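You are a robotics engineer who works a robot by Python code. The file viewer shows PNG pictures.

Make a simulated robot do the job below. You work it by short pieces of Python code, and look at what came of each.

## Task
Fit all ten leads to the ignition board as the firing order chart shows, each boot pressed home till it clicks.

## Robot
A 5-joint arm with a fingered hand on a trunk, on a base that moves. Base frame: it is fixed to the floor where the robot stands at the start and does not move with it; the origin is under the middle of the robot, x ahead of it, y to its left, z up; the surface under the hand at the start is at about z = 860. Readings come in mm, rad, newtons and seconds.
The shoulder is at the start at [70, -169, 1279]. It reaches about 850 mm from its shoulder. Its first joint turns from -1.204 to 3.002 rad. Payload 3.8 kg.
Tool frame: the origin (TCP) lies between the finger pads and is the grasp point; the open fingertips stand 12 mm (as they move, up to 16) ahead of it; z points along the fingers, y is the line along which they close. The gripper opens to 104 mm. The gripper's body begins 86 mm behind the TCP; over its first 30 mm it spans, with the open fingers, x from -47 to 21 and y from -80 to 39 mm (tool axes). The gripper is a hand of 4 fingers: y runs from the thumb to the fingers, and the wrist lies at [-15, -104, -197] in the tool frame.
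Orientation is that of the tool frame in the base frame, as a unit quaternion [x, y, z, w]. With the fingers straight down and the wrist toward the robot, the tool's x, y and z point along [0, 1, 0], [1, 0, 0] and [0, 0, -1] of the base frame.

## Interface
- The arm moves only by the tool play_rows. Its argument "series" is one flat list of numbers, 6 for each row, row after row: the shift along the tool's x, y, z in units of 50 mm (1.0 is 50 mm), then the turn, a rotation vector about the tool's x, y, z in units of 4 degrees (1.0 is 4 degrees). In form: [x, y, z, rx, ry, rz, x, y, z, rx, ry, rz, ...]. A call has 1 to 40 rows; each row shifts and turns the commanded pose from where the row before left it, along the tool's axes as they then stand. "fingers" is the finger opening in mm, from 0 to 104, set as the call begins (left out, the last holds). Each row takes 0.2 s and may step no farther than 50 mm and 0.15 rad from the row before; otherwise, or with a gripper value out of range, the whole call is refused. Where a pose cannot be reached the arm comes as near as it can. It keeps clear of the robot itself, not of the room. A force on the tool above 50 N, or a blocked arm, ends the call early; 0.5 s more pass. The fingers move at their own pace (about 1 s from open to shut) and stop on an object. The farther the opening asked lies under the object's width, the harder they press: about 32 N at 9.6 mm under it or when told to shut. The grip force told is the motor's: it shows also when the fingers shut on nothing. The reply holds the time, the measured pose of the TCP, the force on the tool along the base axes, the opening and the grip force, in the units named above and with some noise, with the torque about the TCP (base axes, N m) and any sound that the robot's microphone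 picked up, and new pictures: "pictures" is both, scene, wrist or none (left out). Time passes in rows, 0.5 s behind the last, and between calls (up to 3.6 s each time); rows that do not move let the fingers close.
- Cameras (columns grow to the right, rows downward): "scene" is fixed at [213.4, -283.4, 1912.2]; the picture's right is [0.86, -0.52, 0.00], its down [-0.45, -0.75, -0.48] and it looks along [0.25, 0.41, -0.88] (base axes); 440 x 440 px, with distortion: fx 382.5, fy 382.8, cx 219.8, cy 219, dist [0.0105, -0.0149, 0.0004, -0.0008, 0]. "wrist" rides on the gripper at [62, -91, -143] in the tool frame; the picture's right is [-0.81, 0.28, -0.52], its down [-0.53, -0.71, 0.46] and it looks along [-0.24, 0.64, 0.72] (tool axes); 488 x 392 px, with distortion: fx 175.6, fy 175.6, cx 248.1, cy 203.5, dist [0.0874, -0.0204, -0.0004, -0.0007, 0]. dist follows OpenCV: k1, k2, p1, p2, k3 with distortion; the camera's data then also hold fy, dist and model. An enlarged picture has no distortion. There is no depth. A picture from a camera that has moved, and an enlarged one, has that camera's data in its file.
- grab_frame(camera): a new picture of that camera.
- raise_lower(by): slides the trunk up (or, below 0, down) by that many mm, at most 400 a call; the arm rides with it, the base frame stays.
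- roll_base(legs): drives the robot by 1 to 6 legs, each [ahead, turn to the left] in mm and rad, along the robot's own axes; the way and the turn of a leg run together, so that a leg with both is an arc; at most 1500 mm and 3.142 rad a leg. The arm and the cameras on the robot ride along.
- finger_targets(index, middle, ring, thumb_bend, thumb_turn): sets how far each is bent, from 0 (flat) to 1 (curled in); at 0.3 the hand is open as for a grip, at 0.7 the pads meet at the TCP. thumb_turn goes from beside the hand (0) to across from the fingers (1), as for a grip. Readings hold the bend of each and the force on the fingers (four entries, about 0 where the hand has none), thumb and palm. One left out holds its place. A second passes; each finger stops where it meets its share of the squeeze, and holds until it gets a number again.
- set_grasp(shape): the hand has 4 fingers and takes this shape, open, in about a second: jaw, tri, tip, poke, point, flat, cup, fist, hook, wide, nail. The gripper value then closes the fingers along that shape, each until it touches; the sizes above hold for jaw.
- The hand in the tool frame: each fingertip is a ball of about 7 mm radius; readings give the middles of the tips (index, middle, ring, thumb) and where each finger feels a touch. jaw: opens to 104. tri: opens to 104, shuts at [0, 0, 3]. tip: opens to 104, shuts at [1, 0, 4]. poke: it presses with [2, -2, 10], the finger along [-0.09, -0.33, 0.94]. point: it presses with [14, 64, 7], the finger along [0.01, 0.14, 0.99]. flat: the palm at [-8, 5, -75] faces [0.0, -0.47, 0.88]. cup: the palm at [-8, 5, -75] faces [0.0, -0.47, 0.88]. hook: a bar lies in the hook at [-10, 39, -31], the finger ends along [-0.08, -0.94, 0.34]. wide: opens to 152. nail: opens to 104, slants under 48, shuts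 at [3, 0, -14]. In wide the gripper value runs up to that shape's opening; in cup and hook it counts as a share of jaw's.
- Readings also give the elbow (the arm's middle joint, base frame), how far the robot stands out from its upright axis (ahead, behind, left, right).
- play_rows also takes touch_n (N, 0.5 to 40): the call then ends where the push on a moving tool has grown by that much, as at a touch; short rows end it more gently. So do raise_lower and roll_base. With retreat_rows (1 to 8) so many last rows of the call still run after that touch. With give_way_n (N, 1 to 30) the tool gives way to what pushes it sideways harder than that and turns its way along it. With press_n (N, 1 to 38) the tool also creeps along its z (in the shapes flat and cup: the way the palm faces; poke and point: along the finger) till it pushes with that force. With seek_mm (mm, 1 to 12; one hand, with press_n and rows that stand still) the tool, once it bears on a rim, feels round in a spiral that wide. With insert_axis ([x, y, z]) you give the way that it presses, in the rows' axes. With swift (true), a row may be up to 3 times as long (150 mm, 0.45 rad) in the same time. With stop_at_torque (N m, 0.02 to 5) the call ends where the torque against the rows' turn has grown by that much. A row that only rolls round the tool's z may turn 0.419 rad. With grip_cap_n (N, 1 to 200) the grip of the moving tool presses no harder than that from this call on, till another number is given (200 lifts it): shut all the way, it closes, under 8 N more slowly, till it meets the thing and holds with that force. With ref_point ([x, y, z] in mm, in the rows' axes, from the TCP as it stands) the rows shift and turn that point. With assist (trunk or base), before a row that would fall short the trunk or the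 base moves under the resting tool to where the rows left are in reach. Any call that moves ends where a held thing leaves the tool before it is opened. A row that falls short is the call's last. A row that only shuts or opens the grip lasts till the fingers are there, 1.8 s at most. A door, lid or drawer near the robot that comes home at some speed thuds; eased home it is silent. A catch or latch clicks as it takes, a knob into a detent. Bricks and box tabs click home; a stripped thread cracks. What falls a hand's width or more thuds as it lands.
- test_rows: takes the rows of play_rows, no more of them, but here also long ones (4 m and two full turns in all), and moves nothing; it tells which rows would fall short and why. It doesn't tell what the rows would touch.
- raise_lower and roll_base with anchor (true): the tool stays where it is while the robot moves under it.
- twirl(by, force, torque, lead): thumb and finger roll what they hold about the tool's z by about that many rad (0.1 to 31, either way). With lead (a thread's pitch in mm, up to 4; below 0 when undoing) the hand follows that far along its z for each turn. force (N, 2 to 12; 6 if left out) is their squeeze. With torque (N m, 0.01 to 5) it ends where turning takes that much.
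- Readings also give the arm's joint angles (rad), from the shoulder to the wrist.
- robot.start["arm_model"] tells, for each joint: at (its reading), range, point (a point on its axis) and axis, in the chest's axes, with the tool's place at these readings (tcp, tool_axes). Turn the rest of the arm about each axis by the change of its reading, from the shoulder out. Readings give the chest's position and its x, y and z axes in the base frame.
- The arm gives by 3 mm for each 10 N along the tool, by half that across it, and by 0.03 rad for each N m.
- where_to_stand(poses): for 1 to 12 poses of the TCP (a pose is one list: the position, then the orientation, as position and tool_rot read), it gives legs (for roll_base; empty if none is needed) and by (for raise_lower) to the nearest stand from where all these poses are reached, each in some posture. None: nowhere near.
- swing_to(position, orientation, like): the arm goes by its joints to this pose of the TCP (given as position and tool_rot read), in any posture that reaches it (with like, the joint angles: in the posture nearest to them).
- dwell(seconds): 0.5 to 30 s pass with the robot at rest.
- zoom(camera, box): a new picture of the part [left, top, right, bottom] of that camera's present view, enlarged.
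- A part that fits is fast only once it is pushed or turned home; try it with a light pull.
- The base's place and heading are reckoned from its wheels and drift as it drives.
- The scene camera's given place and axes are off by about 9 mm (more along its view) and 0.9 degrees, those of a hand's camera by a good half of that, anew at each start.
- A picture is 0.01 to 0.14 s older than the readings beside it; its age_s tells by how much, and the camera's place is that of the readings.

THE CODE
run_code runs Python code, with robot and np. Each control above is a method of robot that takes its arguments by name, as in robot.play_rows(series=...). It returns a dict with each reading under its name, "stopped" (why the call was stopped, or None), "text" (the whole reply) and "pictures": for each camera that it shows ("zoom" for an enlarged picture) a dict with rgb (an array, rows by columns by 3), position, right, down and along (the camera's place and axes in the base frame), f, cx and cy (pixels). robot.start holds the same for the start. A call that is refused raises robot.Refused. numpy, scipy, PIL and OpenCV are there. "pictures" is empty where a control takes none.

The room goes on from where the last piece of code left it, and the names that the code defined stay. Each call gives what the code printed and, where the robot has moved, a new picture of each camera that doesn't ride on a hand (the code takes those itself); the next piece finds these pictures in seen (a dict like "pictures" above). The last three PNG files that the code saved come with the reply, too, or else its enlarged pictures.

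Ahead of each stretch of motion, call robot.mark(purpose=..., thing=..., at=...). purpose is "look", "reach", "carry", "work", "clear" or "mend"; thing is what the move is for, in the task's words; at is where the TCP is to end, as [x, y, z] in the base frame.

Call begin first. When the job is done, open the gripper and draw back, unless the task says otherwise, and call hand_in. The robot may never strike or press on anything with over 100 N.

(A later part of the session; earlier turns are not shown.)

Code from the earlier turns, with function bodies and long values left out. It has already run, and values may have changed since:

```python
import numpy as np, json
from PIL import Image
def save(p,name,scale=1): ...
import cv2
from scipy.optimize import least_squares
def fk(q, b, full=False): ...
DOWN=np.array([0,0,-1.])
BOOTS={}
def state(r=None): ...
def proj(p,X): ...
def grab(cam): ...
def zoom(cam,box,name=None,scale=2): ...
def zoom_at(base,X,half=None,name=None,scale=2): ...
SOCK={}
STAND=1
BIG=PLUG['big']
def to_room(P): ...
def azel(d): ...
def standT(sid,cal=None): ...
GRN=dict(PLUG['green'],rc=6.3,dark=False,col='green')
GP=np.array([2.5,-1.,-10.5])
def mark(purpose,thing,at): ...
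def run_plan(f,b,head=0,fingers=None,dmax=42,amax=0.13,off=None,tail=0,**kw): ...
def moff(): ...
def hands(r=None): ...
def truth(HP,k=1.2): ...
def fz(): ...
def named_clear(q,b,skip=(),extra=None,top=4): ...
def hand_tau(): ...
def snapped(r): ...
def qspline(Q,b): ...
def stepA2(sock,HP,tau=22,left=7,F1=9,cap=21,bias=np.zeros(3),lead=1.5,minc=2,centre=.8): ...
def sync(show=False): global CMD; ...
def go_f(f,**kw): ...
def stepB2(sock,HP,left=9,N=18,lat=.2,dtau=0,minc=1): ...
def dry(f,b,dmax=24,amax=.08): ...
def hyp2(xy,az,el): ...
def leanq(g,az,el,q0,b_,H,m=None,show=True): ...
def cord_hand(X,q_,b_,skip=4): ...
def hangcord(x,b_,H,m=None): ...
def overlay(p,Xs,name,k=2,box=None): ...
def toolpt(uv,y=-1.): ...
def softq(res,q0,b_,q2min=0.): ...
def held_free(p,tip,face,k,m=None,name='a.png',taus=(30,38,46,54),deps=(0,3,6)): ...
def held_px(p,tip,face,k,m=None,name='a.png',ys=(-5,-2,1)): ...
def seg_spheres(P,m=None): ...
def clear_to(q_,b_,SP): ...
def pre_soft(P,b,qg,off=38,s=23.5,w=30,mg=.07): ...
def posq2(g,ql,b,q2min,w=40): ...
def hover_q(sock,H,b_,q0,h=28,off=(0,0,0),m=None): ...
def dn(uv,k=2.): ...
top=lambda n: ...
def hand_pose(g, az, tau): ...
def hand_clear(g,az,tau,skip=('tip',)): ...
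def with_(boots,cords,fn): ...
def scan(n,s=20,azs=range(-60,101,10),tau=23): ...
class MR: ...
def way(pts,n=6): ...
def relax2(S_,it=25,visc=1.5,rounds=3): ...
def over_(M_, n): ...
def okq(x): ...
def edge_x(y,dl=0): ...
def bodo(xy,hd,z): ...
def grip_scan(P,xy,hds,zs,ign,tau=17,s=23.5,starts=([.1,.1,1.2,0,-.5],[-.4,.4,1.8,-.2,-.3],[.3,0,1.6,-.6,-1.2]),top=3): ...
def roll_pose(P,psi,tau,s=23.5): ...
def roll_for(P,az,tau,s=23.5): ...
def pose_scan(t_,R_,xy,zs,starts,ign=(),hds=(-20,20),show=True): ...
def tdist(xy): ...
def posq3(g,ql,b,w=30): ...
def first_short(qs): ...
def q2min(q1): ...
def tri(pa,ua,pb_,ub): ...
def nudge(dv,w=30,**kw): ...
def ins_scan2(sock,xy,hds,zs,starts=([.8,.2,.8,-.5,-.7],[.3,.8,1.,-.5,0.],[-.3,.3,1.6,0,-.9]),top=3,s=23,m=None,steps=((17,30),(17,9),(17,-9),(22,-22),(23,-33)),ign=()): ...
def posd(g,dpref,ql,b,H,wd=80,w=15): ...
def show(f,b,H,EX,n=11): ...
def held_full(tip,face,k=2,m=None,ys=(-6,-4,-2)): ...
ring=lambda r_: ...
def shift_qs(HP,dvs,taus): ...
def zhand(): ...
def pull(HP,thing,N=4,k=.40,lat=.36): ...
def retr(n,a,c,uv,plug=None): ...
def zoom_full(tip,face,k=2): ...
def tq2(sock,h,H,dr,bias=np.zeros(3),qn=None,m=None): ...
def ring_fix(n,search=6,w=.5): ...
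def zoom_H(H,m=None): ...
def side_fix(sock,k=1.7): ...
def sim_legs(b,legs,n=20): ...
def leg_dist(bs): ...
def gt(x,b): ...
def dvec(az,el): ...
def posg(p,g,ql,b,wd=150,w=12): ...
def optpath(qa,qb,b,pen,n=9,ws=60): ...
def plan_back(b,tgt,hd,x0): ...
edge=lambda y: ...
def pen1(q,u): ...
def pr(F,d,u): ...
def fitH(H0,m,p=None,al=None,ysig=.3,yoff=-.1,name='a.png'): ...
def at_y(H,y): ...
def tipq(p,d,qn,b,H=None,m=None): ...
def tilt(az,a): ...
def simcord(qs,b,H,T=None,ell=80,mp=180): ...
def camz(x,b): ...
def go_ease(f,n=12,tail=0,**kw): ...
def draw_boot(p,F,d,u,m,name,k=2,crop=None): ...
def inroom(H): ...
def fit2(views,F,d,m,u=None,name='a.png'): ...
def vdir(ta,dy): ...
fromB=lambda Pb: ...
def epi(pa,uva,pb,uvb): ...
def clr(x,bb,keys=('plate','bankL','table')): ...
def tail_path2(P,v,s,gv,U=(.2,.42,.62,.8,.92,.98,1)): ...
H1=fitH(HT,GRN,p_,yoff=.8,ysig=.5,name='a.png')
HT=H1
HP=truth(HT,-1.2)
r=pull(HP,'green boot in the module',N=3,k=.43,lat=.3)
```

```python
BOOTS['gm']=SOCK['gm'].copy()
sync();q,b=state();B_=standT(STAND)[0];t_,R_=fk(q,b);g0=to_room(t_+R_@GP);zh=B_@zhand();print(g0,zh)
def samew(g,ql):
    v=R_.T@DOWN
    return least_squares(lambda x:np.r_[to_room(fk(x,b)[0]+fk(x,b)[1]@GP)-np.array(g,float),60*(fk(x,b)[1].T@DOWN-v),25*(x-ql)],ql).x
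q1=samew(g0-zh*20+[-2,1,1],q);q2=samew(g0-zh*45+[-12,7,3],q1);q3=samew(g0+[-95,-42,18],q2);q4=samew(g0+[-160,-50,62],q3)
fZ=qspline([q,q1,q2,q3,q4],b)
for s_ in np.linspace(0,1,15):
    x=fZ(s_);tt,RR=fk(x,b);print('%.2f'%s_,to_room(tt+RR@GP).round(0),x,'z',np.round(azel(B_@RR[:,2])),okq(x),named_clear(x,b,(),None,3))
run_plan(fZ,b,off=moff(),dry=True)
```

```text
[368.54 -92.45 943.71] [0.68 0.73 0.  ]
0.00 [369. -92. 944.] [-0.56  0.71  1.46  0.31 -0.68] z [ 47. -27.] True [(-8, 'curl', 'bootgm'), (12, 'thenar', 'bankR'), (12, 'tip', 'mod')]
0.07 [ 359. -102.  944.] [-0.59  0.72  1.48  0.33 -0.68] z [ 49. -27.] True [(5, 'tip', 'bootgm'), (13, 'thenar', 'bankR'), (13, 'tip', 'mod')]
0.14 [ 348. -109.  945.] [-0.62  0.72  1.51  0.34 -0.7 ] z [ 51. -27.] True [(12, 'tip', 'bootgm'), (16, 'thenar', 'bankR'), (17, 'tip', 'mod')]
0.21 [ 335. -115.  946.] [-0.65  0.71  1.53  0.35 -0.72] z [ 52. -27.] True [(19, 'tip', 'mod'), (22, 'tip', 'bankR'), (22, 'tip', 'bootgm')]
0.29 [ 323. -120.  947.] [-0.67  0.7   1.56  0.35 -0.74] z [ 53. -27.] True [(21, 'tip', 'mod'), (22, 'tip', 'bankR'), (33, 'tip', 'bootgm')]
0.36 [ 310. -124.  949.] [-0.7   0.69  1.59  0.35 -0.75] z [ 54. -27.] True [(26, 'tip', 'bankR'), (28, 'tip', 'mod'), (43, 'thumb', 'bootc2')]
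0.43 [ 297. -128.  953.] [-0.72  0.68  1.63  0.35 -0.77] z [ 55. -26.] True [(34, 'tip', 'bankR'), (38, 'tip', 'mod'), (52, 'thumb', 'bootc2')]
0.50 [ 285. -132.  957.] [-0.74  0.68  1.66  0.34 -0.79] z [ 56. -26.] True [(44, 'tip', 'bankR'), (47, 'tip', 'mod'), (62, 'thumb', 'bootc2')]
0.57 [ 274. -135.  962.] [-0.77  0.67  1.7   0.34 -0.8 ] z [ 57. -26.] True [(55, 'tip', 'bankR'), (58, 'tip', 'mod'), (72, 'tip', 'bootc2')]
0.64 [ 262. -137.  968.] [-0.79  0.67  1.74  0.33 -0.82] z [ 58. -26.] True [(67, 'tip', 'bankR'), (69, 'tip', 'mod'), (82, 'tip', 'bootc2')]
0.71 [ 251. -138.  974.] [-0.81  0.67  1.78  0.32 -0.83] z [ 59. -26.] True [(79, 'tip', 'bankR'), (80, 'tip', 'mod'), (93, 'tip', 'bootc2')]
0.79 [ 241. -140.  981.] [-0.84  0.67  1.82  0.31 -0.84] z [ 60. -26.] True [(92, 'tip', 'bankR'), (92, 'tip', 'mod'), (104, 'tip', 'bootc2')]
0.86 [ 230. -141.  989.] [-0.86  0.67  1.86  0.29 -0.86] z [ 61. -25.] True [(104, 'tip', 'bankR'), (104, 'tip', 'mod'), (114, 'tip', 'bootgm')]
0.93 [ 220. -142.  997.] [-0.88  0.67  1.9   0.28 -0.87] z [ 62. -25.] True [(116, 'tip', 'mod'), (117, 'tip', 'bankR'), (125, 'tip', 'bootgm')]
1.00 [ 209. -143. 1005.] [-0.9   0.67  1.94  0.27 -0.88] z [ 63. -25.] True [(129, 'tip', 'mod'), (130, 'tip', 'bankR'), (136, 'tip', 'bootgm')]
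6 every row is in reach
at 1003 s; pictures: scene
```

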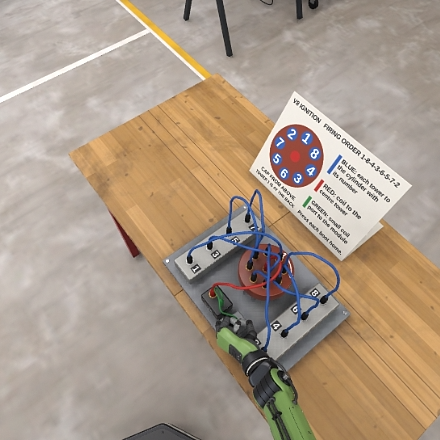

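```python
mark('clear','green lead',fk(q4,b)[0])
r=go_f(fZ,head=3,fingers=32,dmax=17);hands()
print([l for l in r['text'].split('\n') if 'heard' in l or 'stops' in l])
s=grab('scene');ps=zoom('scene',[160,180,360,380],'a.png',2.2)
w=grab('wrist');save(w,'w.png',1.8)
zoom('scene',[190,265,270,345],'b.png',1.8);
```

```text
t1008 pos[ 220.3 -143.2 1004.2] q[-0.9   0.67  1.94  0.26 -0.88] b(-118.6 -370.0 77.96 z1468.8) F[0.1, 0.5, -0.5] gap33.1 ff0.0  
   rows 16 err [ 0.3 -0.2  0.7] [ 0.1 -0.  -0.2]
  tips [2.6, 23.7, -14.3] [1.7, -24.4, -15.1] ff [0.1, 0.0, 0.1, 0.0, 0.0, 0.0] touch None M [0.0, -0.03, -0.04]
['stops so far: 1, the hardest at 53 N']
at 1007 s; pictures: scene, a.png, w.png, b.png
```

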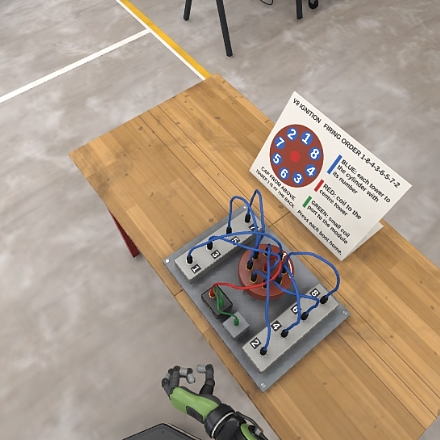

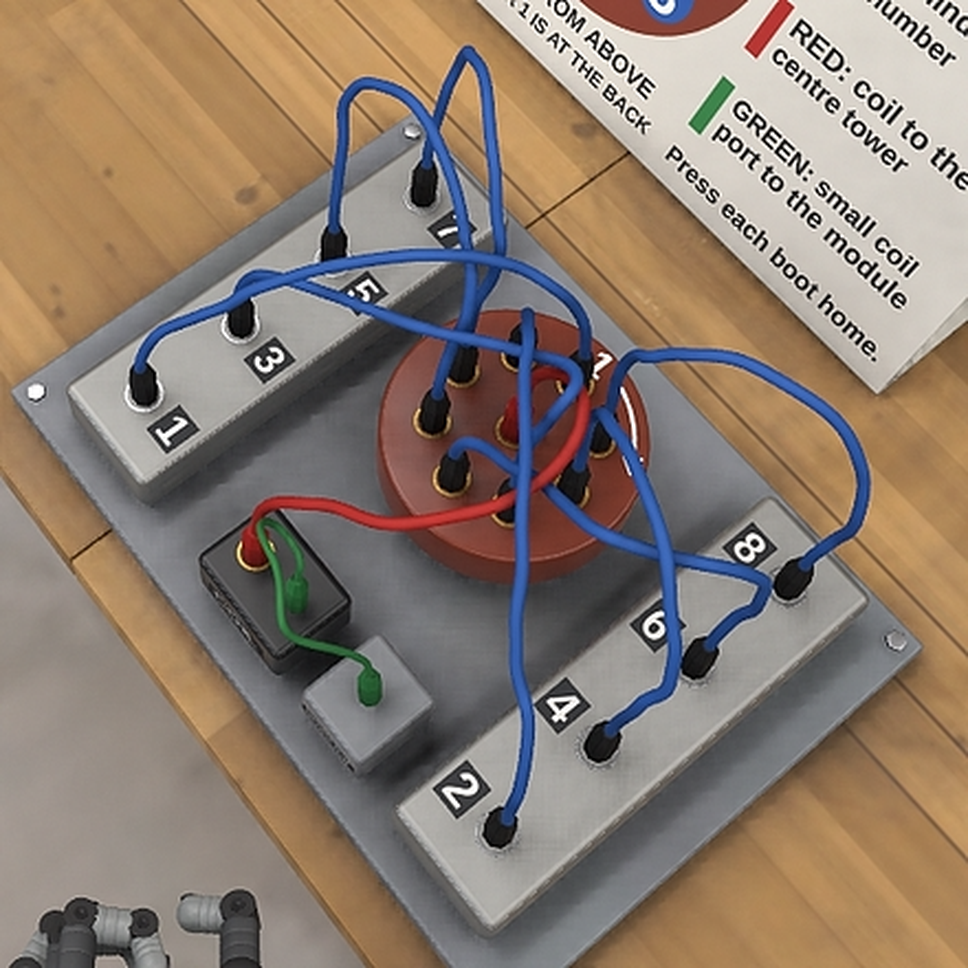

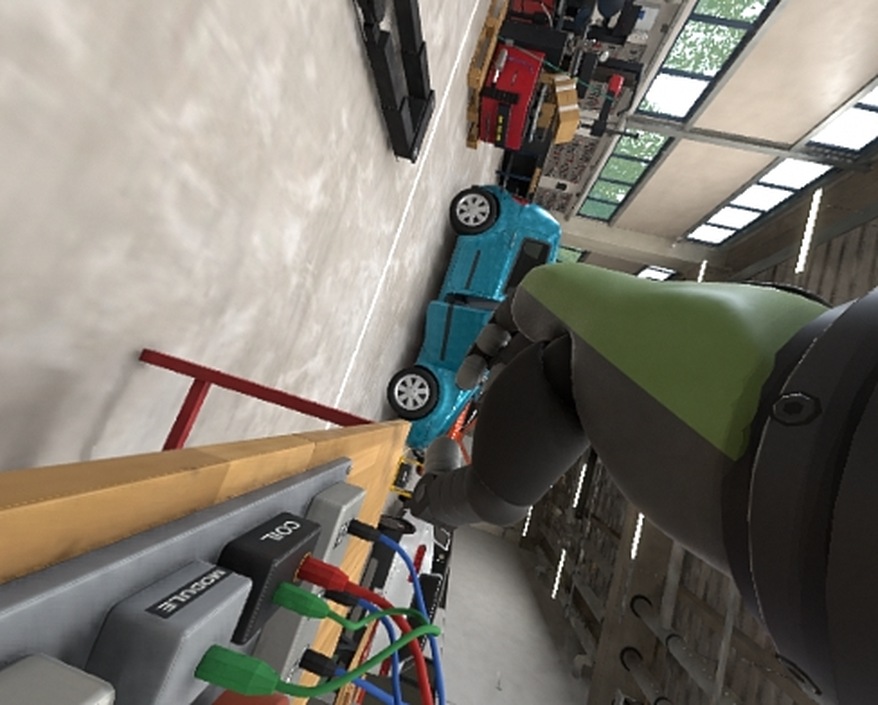

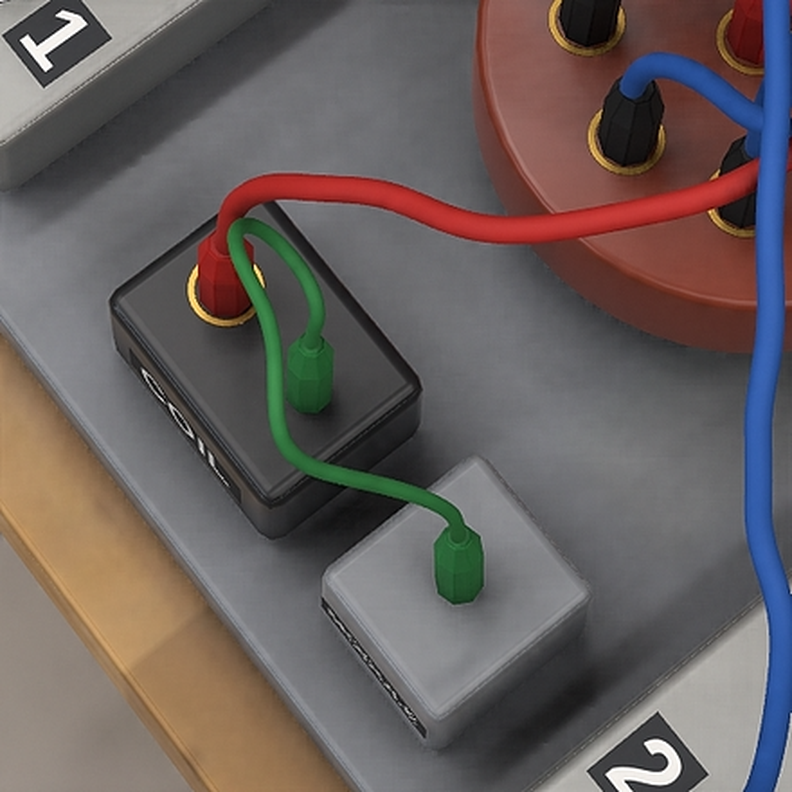

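```python
s=grab('scene')
pc=zoom('scene',[250,90,400,240]);pk=zoom('scene',[232,232,308,308],'b.png',2.2)
save(pc,'c.png',2)
tiles=[];names=['t%d'%i for i in range(1,9)]+['tc','coil']+['c%d'%i for i in range(1,9)]+['gc','gm']
for n in names:
    m=GRN if n[0]=='g' else BIG;p=zoom_at(s,SOCK[n]+[0,0,20],11);k=220/p['rgb'].shape[0]
    im=np.ascontiguousarray(cv2.resize((255*(p['rgb']/255.)**.55).astype(np.uint8),(220,220),interpolation=cv2.INTER_AREA));an=np.radians(np.arange(0,360,30))
    for h,r_,c in((0,m['rc'],(0,255,0)),(40,m['re'],(255,0,255))):
        for a in(proj(p,SOCK[n]+np.c_[r_*np.cos(an),r_*np.sin(an),np.full(12,h)])+.5)*k-.5: cv2.circle(im,(int(round(a[0])),int(round(a[1]))),1,c,-1)
    cv2.putText(im,n,(4,16),0,.6,(255,255,0),2);tiles.append(im)
Image.fromarray(np.vstack([np.hstack(tiles[i:i+5]) for i in range(0,20,5)])).save('a.png')
for n in names[:9]: print(n,((proj(pk,SOCK[n])[0]+.5)*2.2).round())
```

```text
t1 [598. 346.]
t2 [450. 272.]
t3 [423. 676.]
t4 [583. 632.]
t5 [221. 446.]
t6 [272. 597.]
t7 [296. 313.]
t8 [654. 494.]
tc [437. 470.]
at 1007 s; pictures: b.png, c.png, a.png
```

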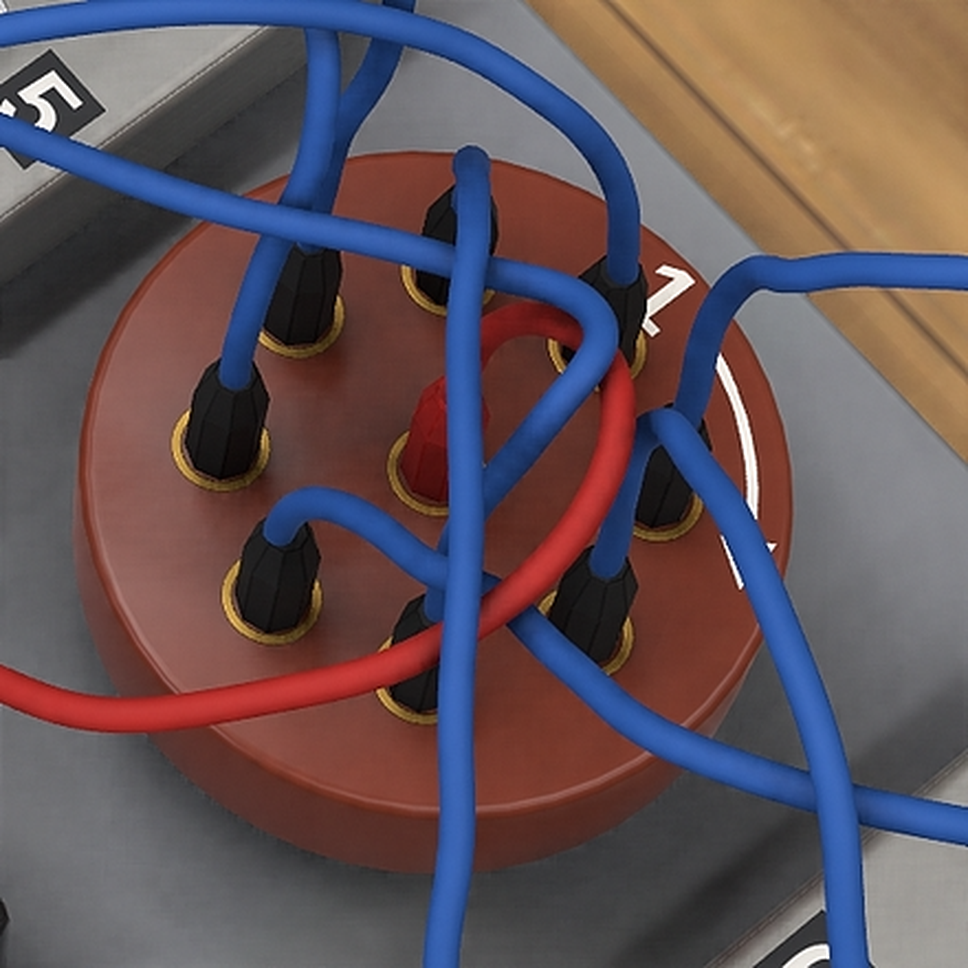

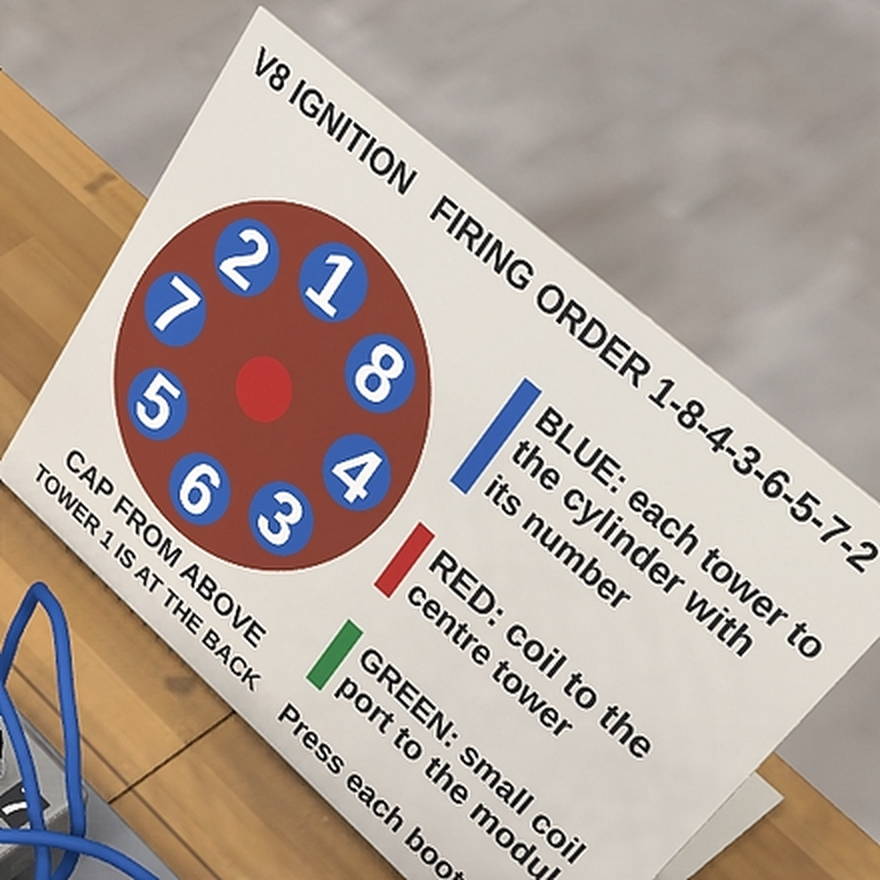

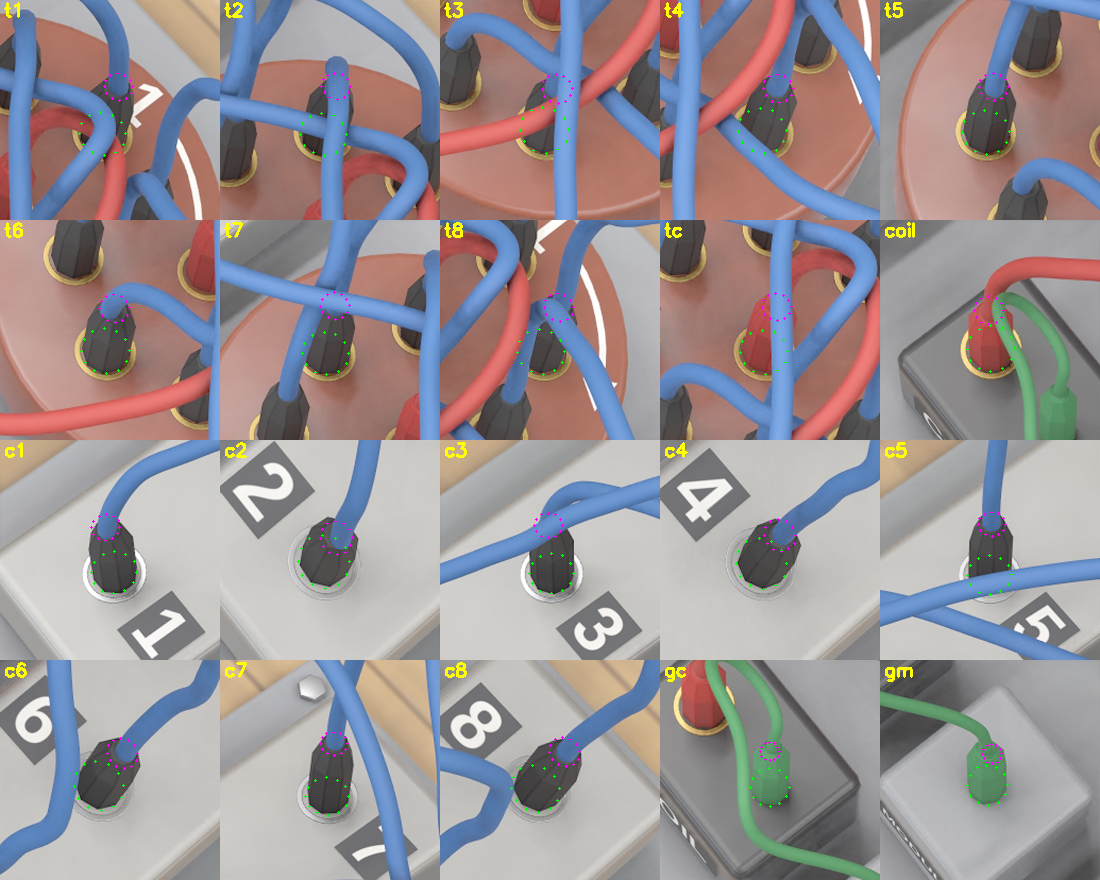

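Request:
hand_in()

```text
Handed in.
```

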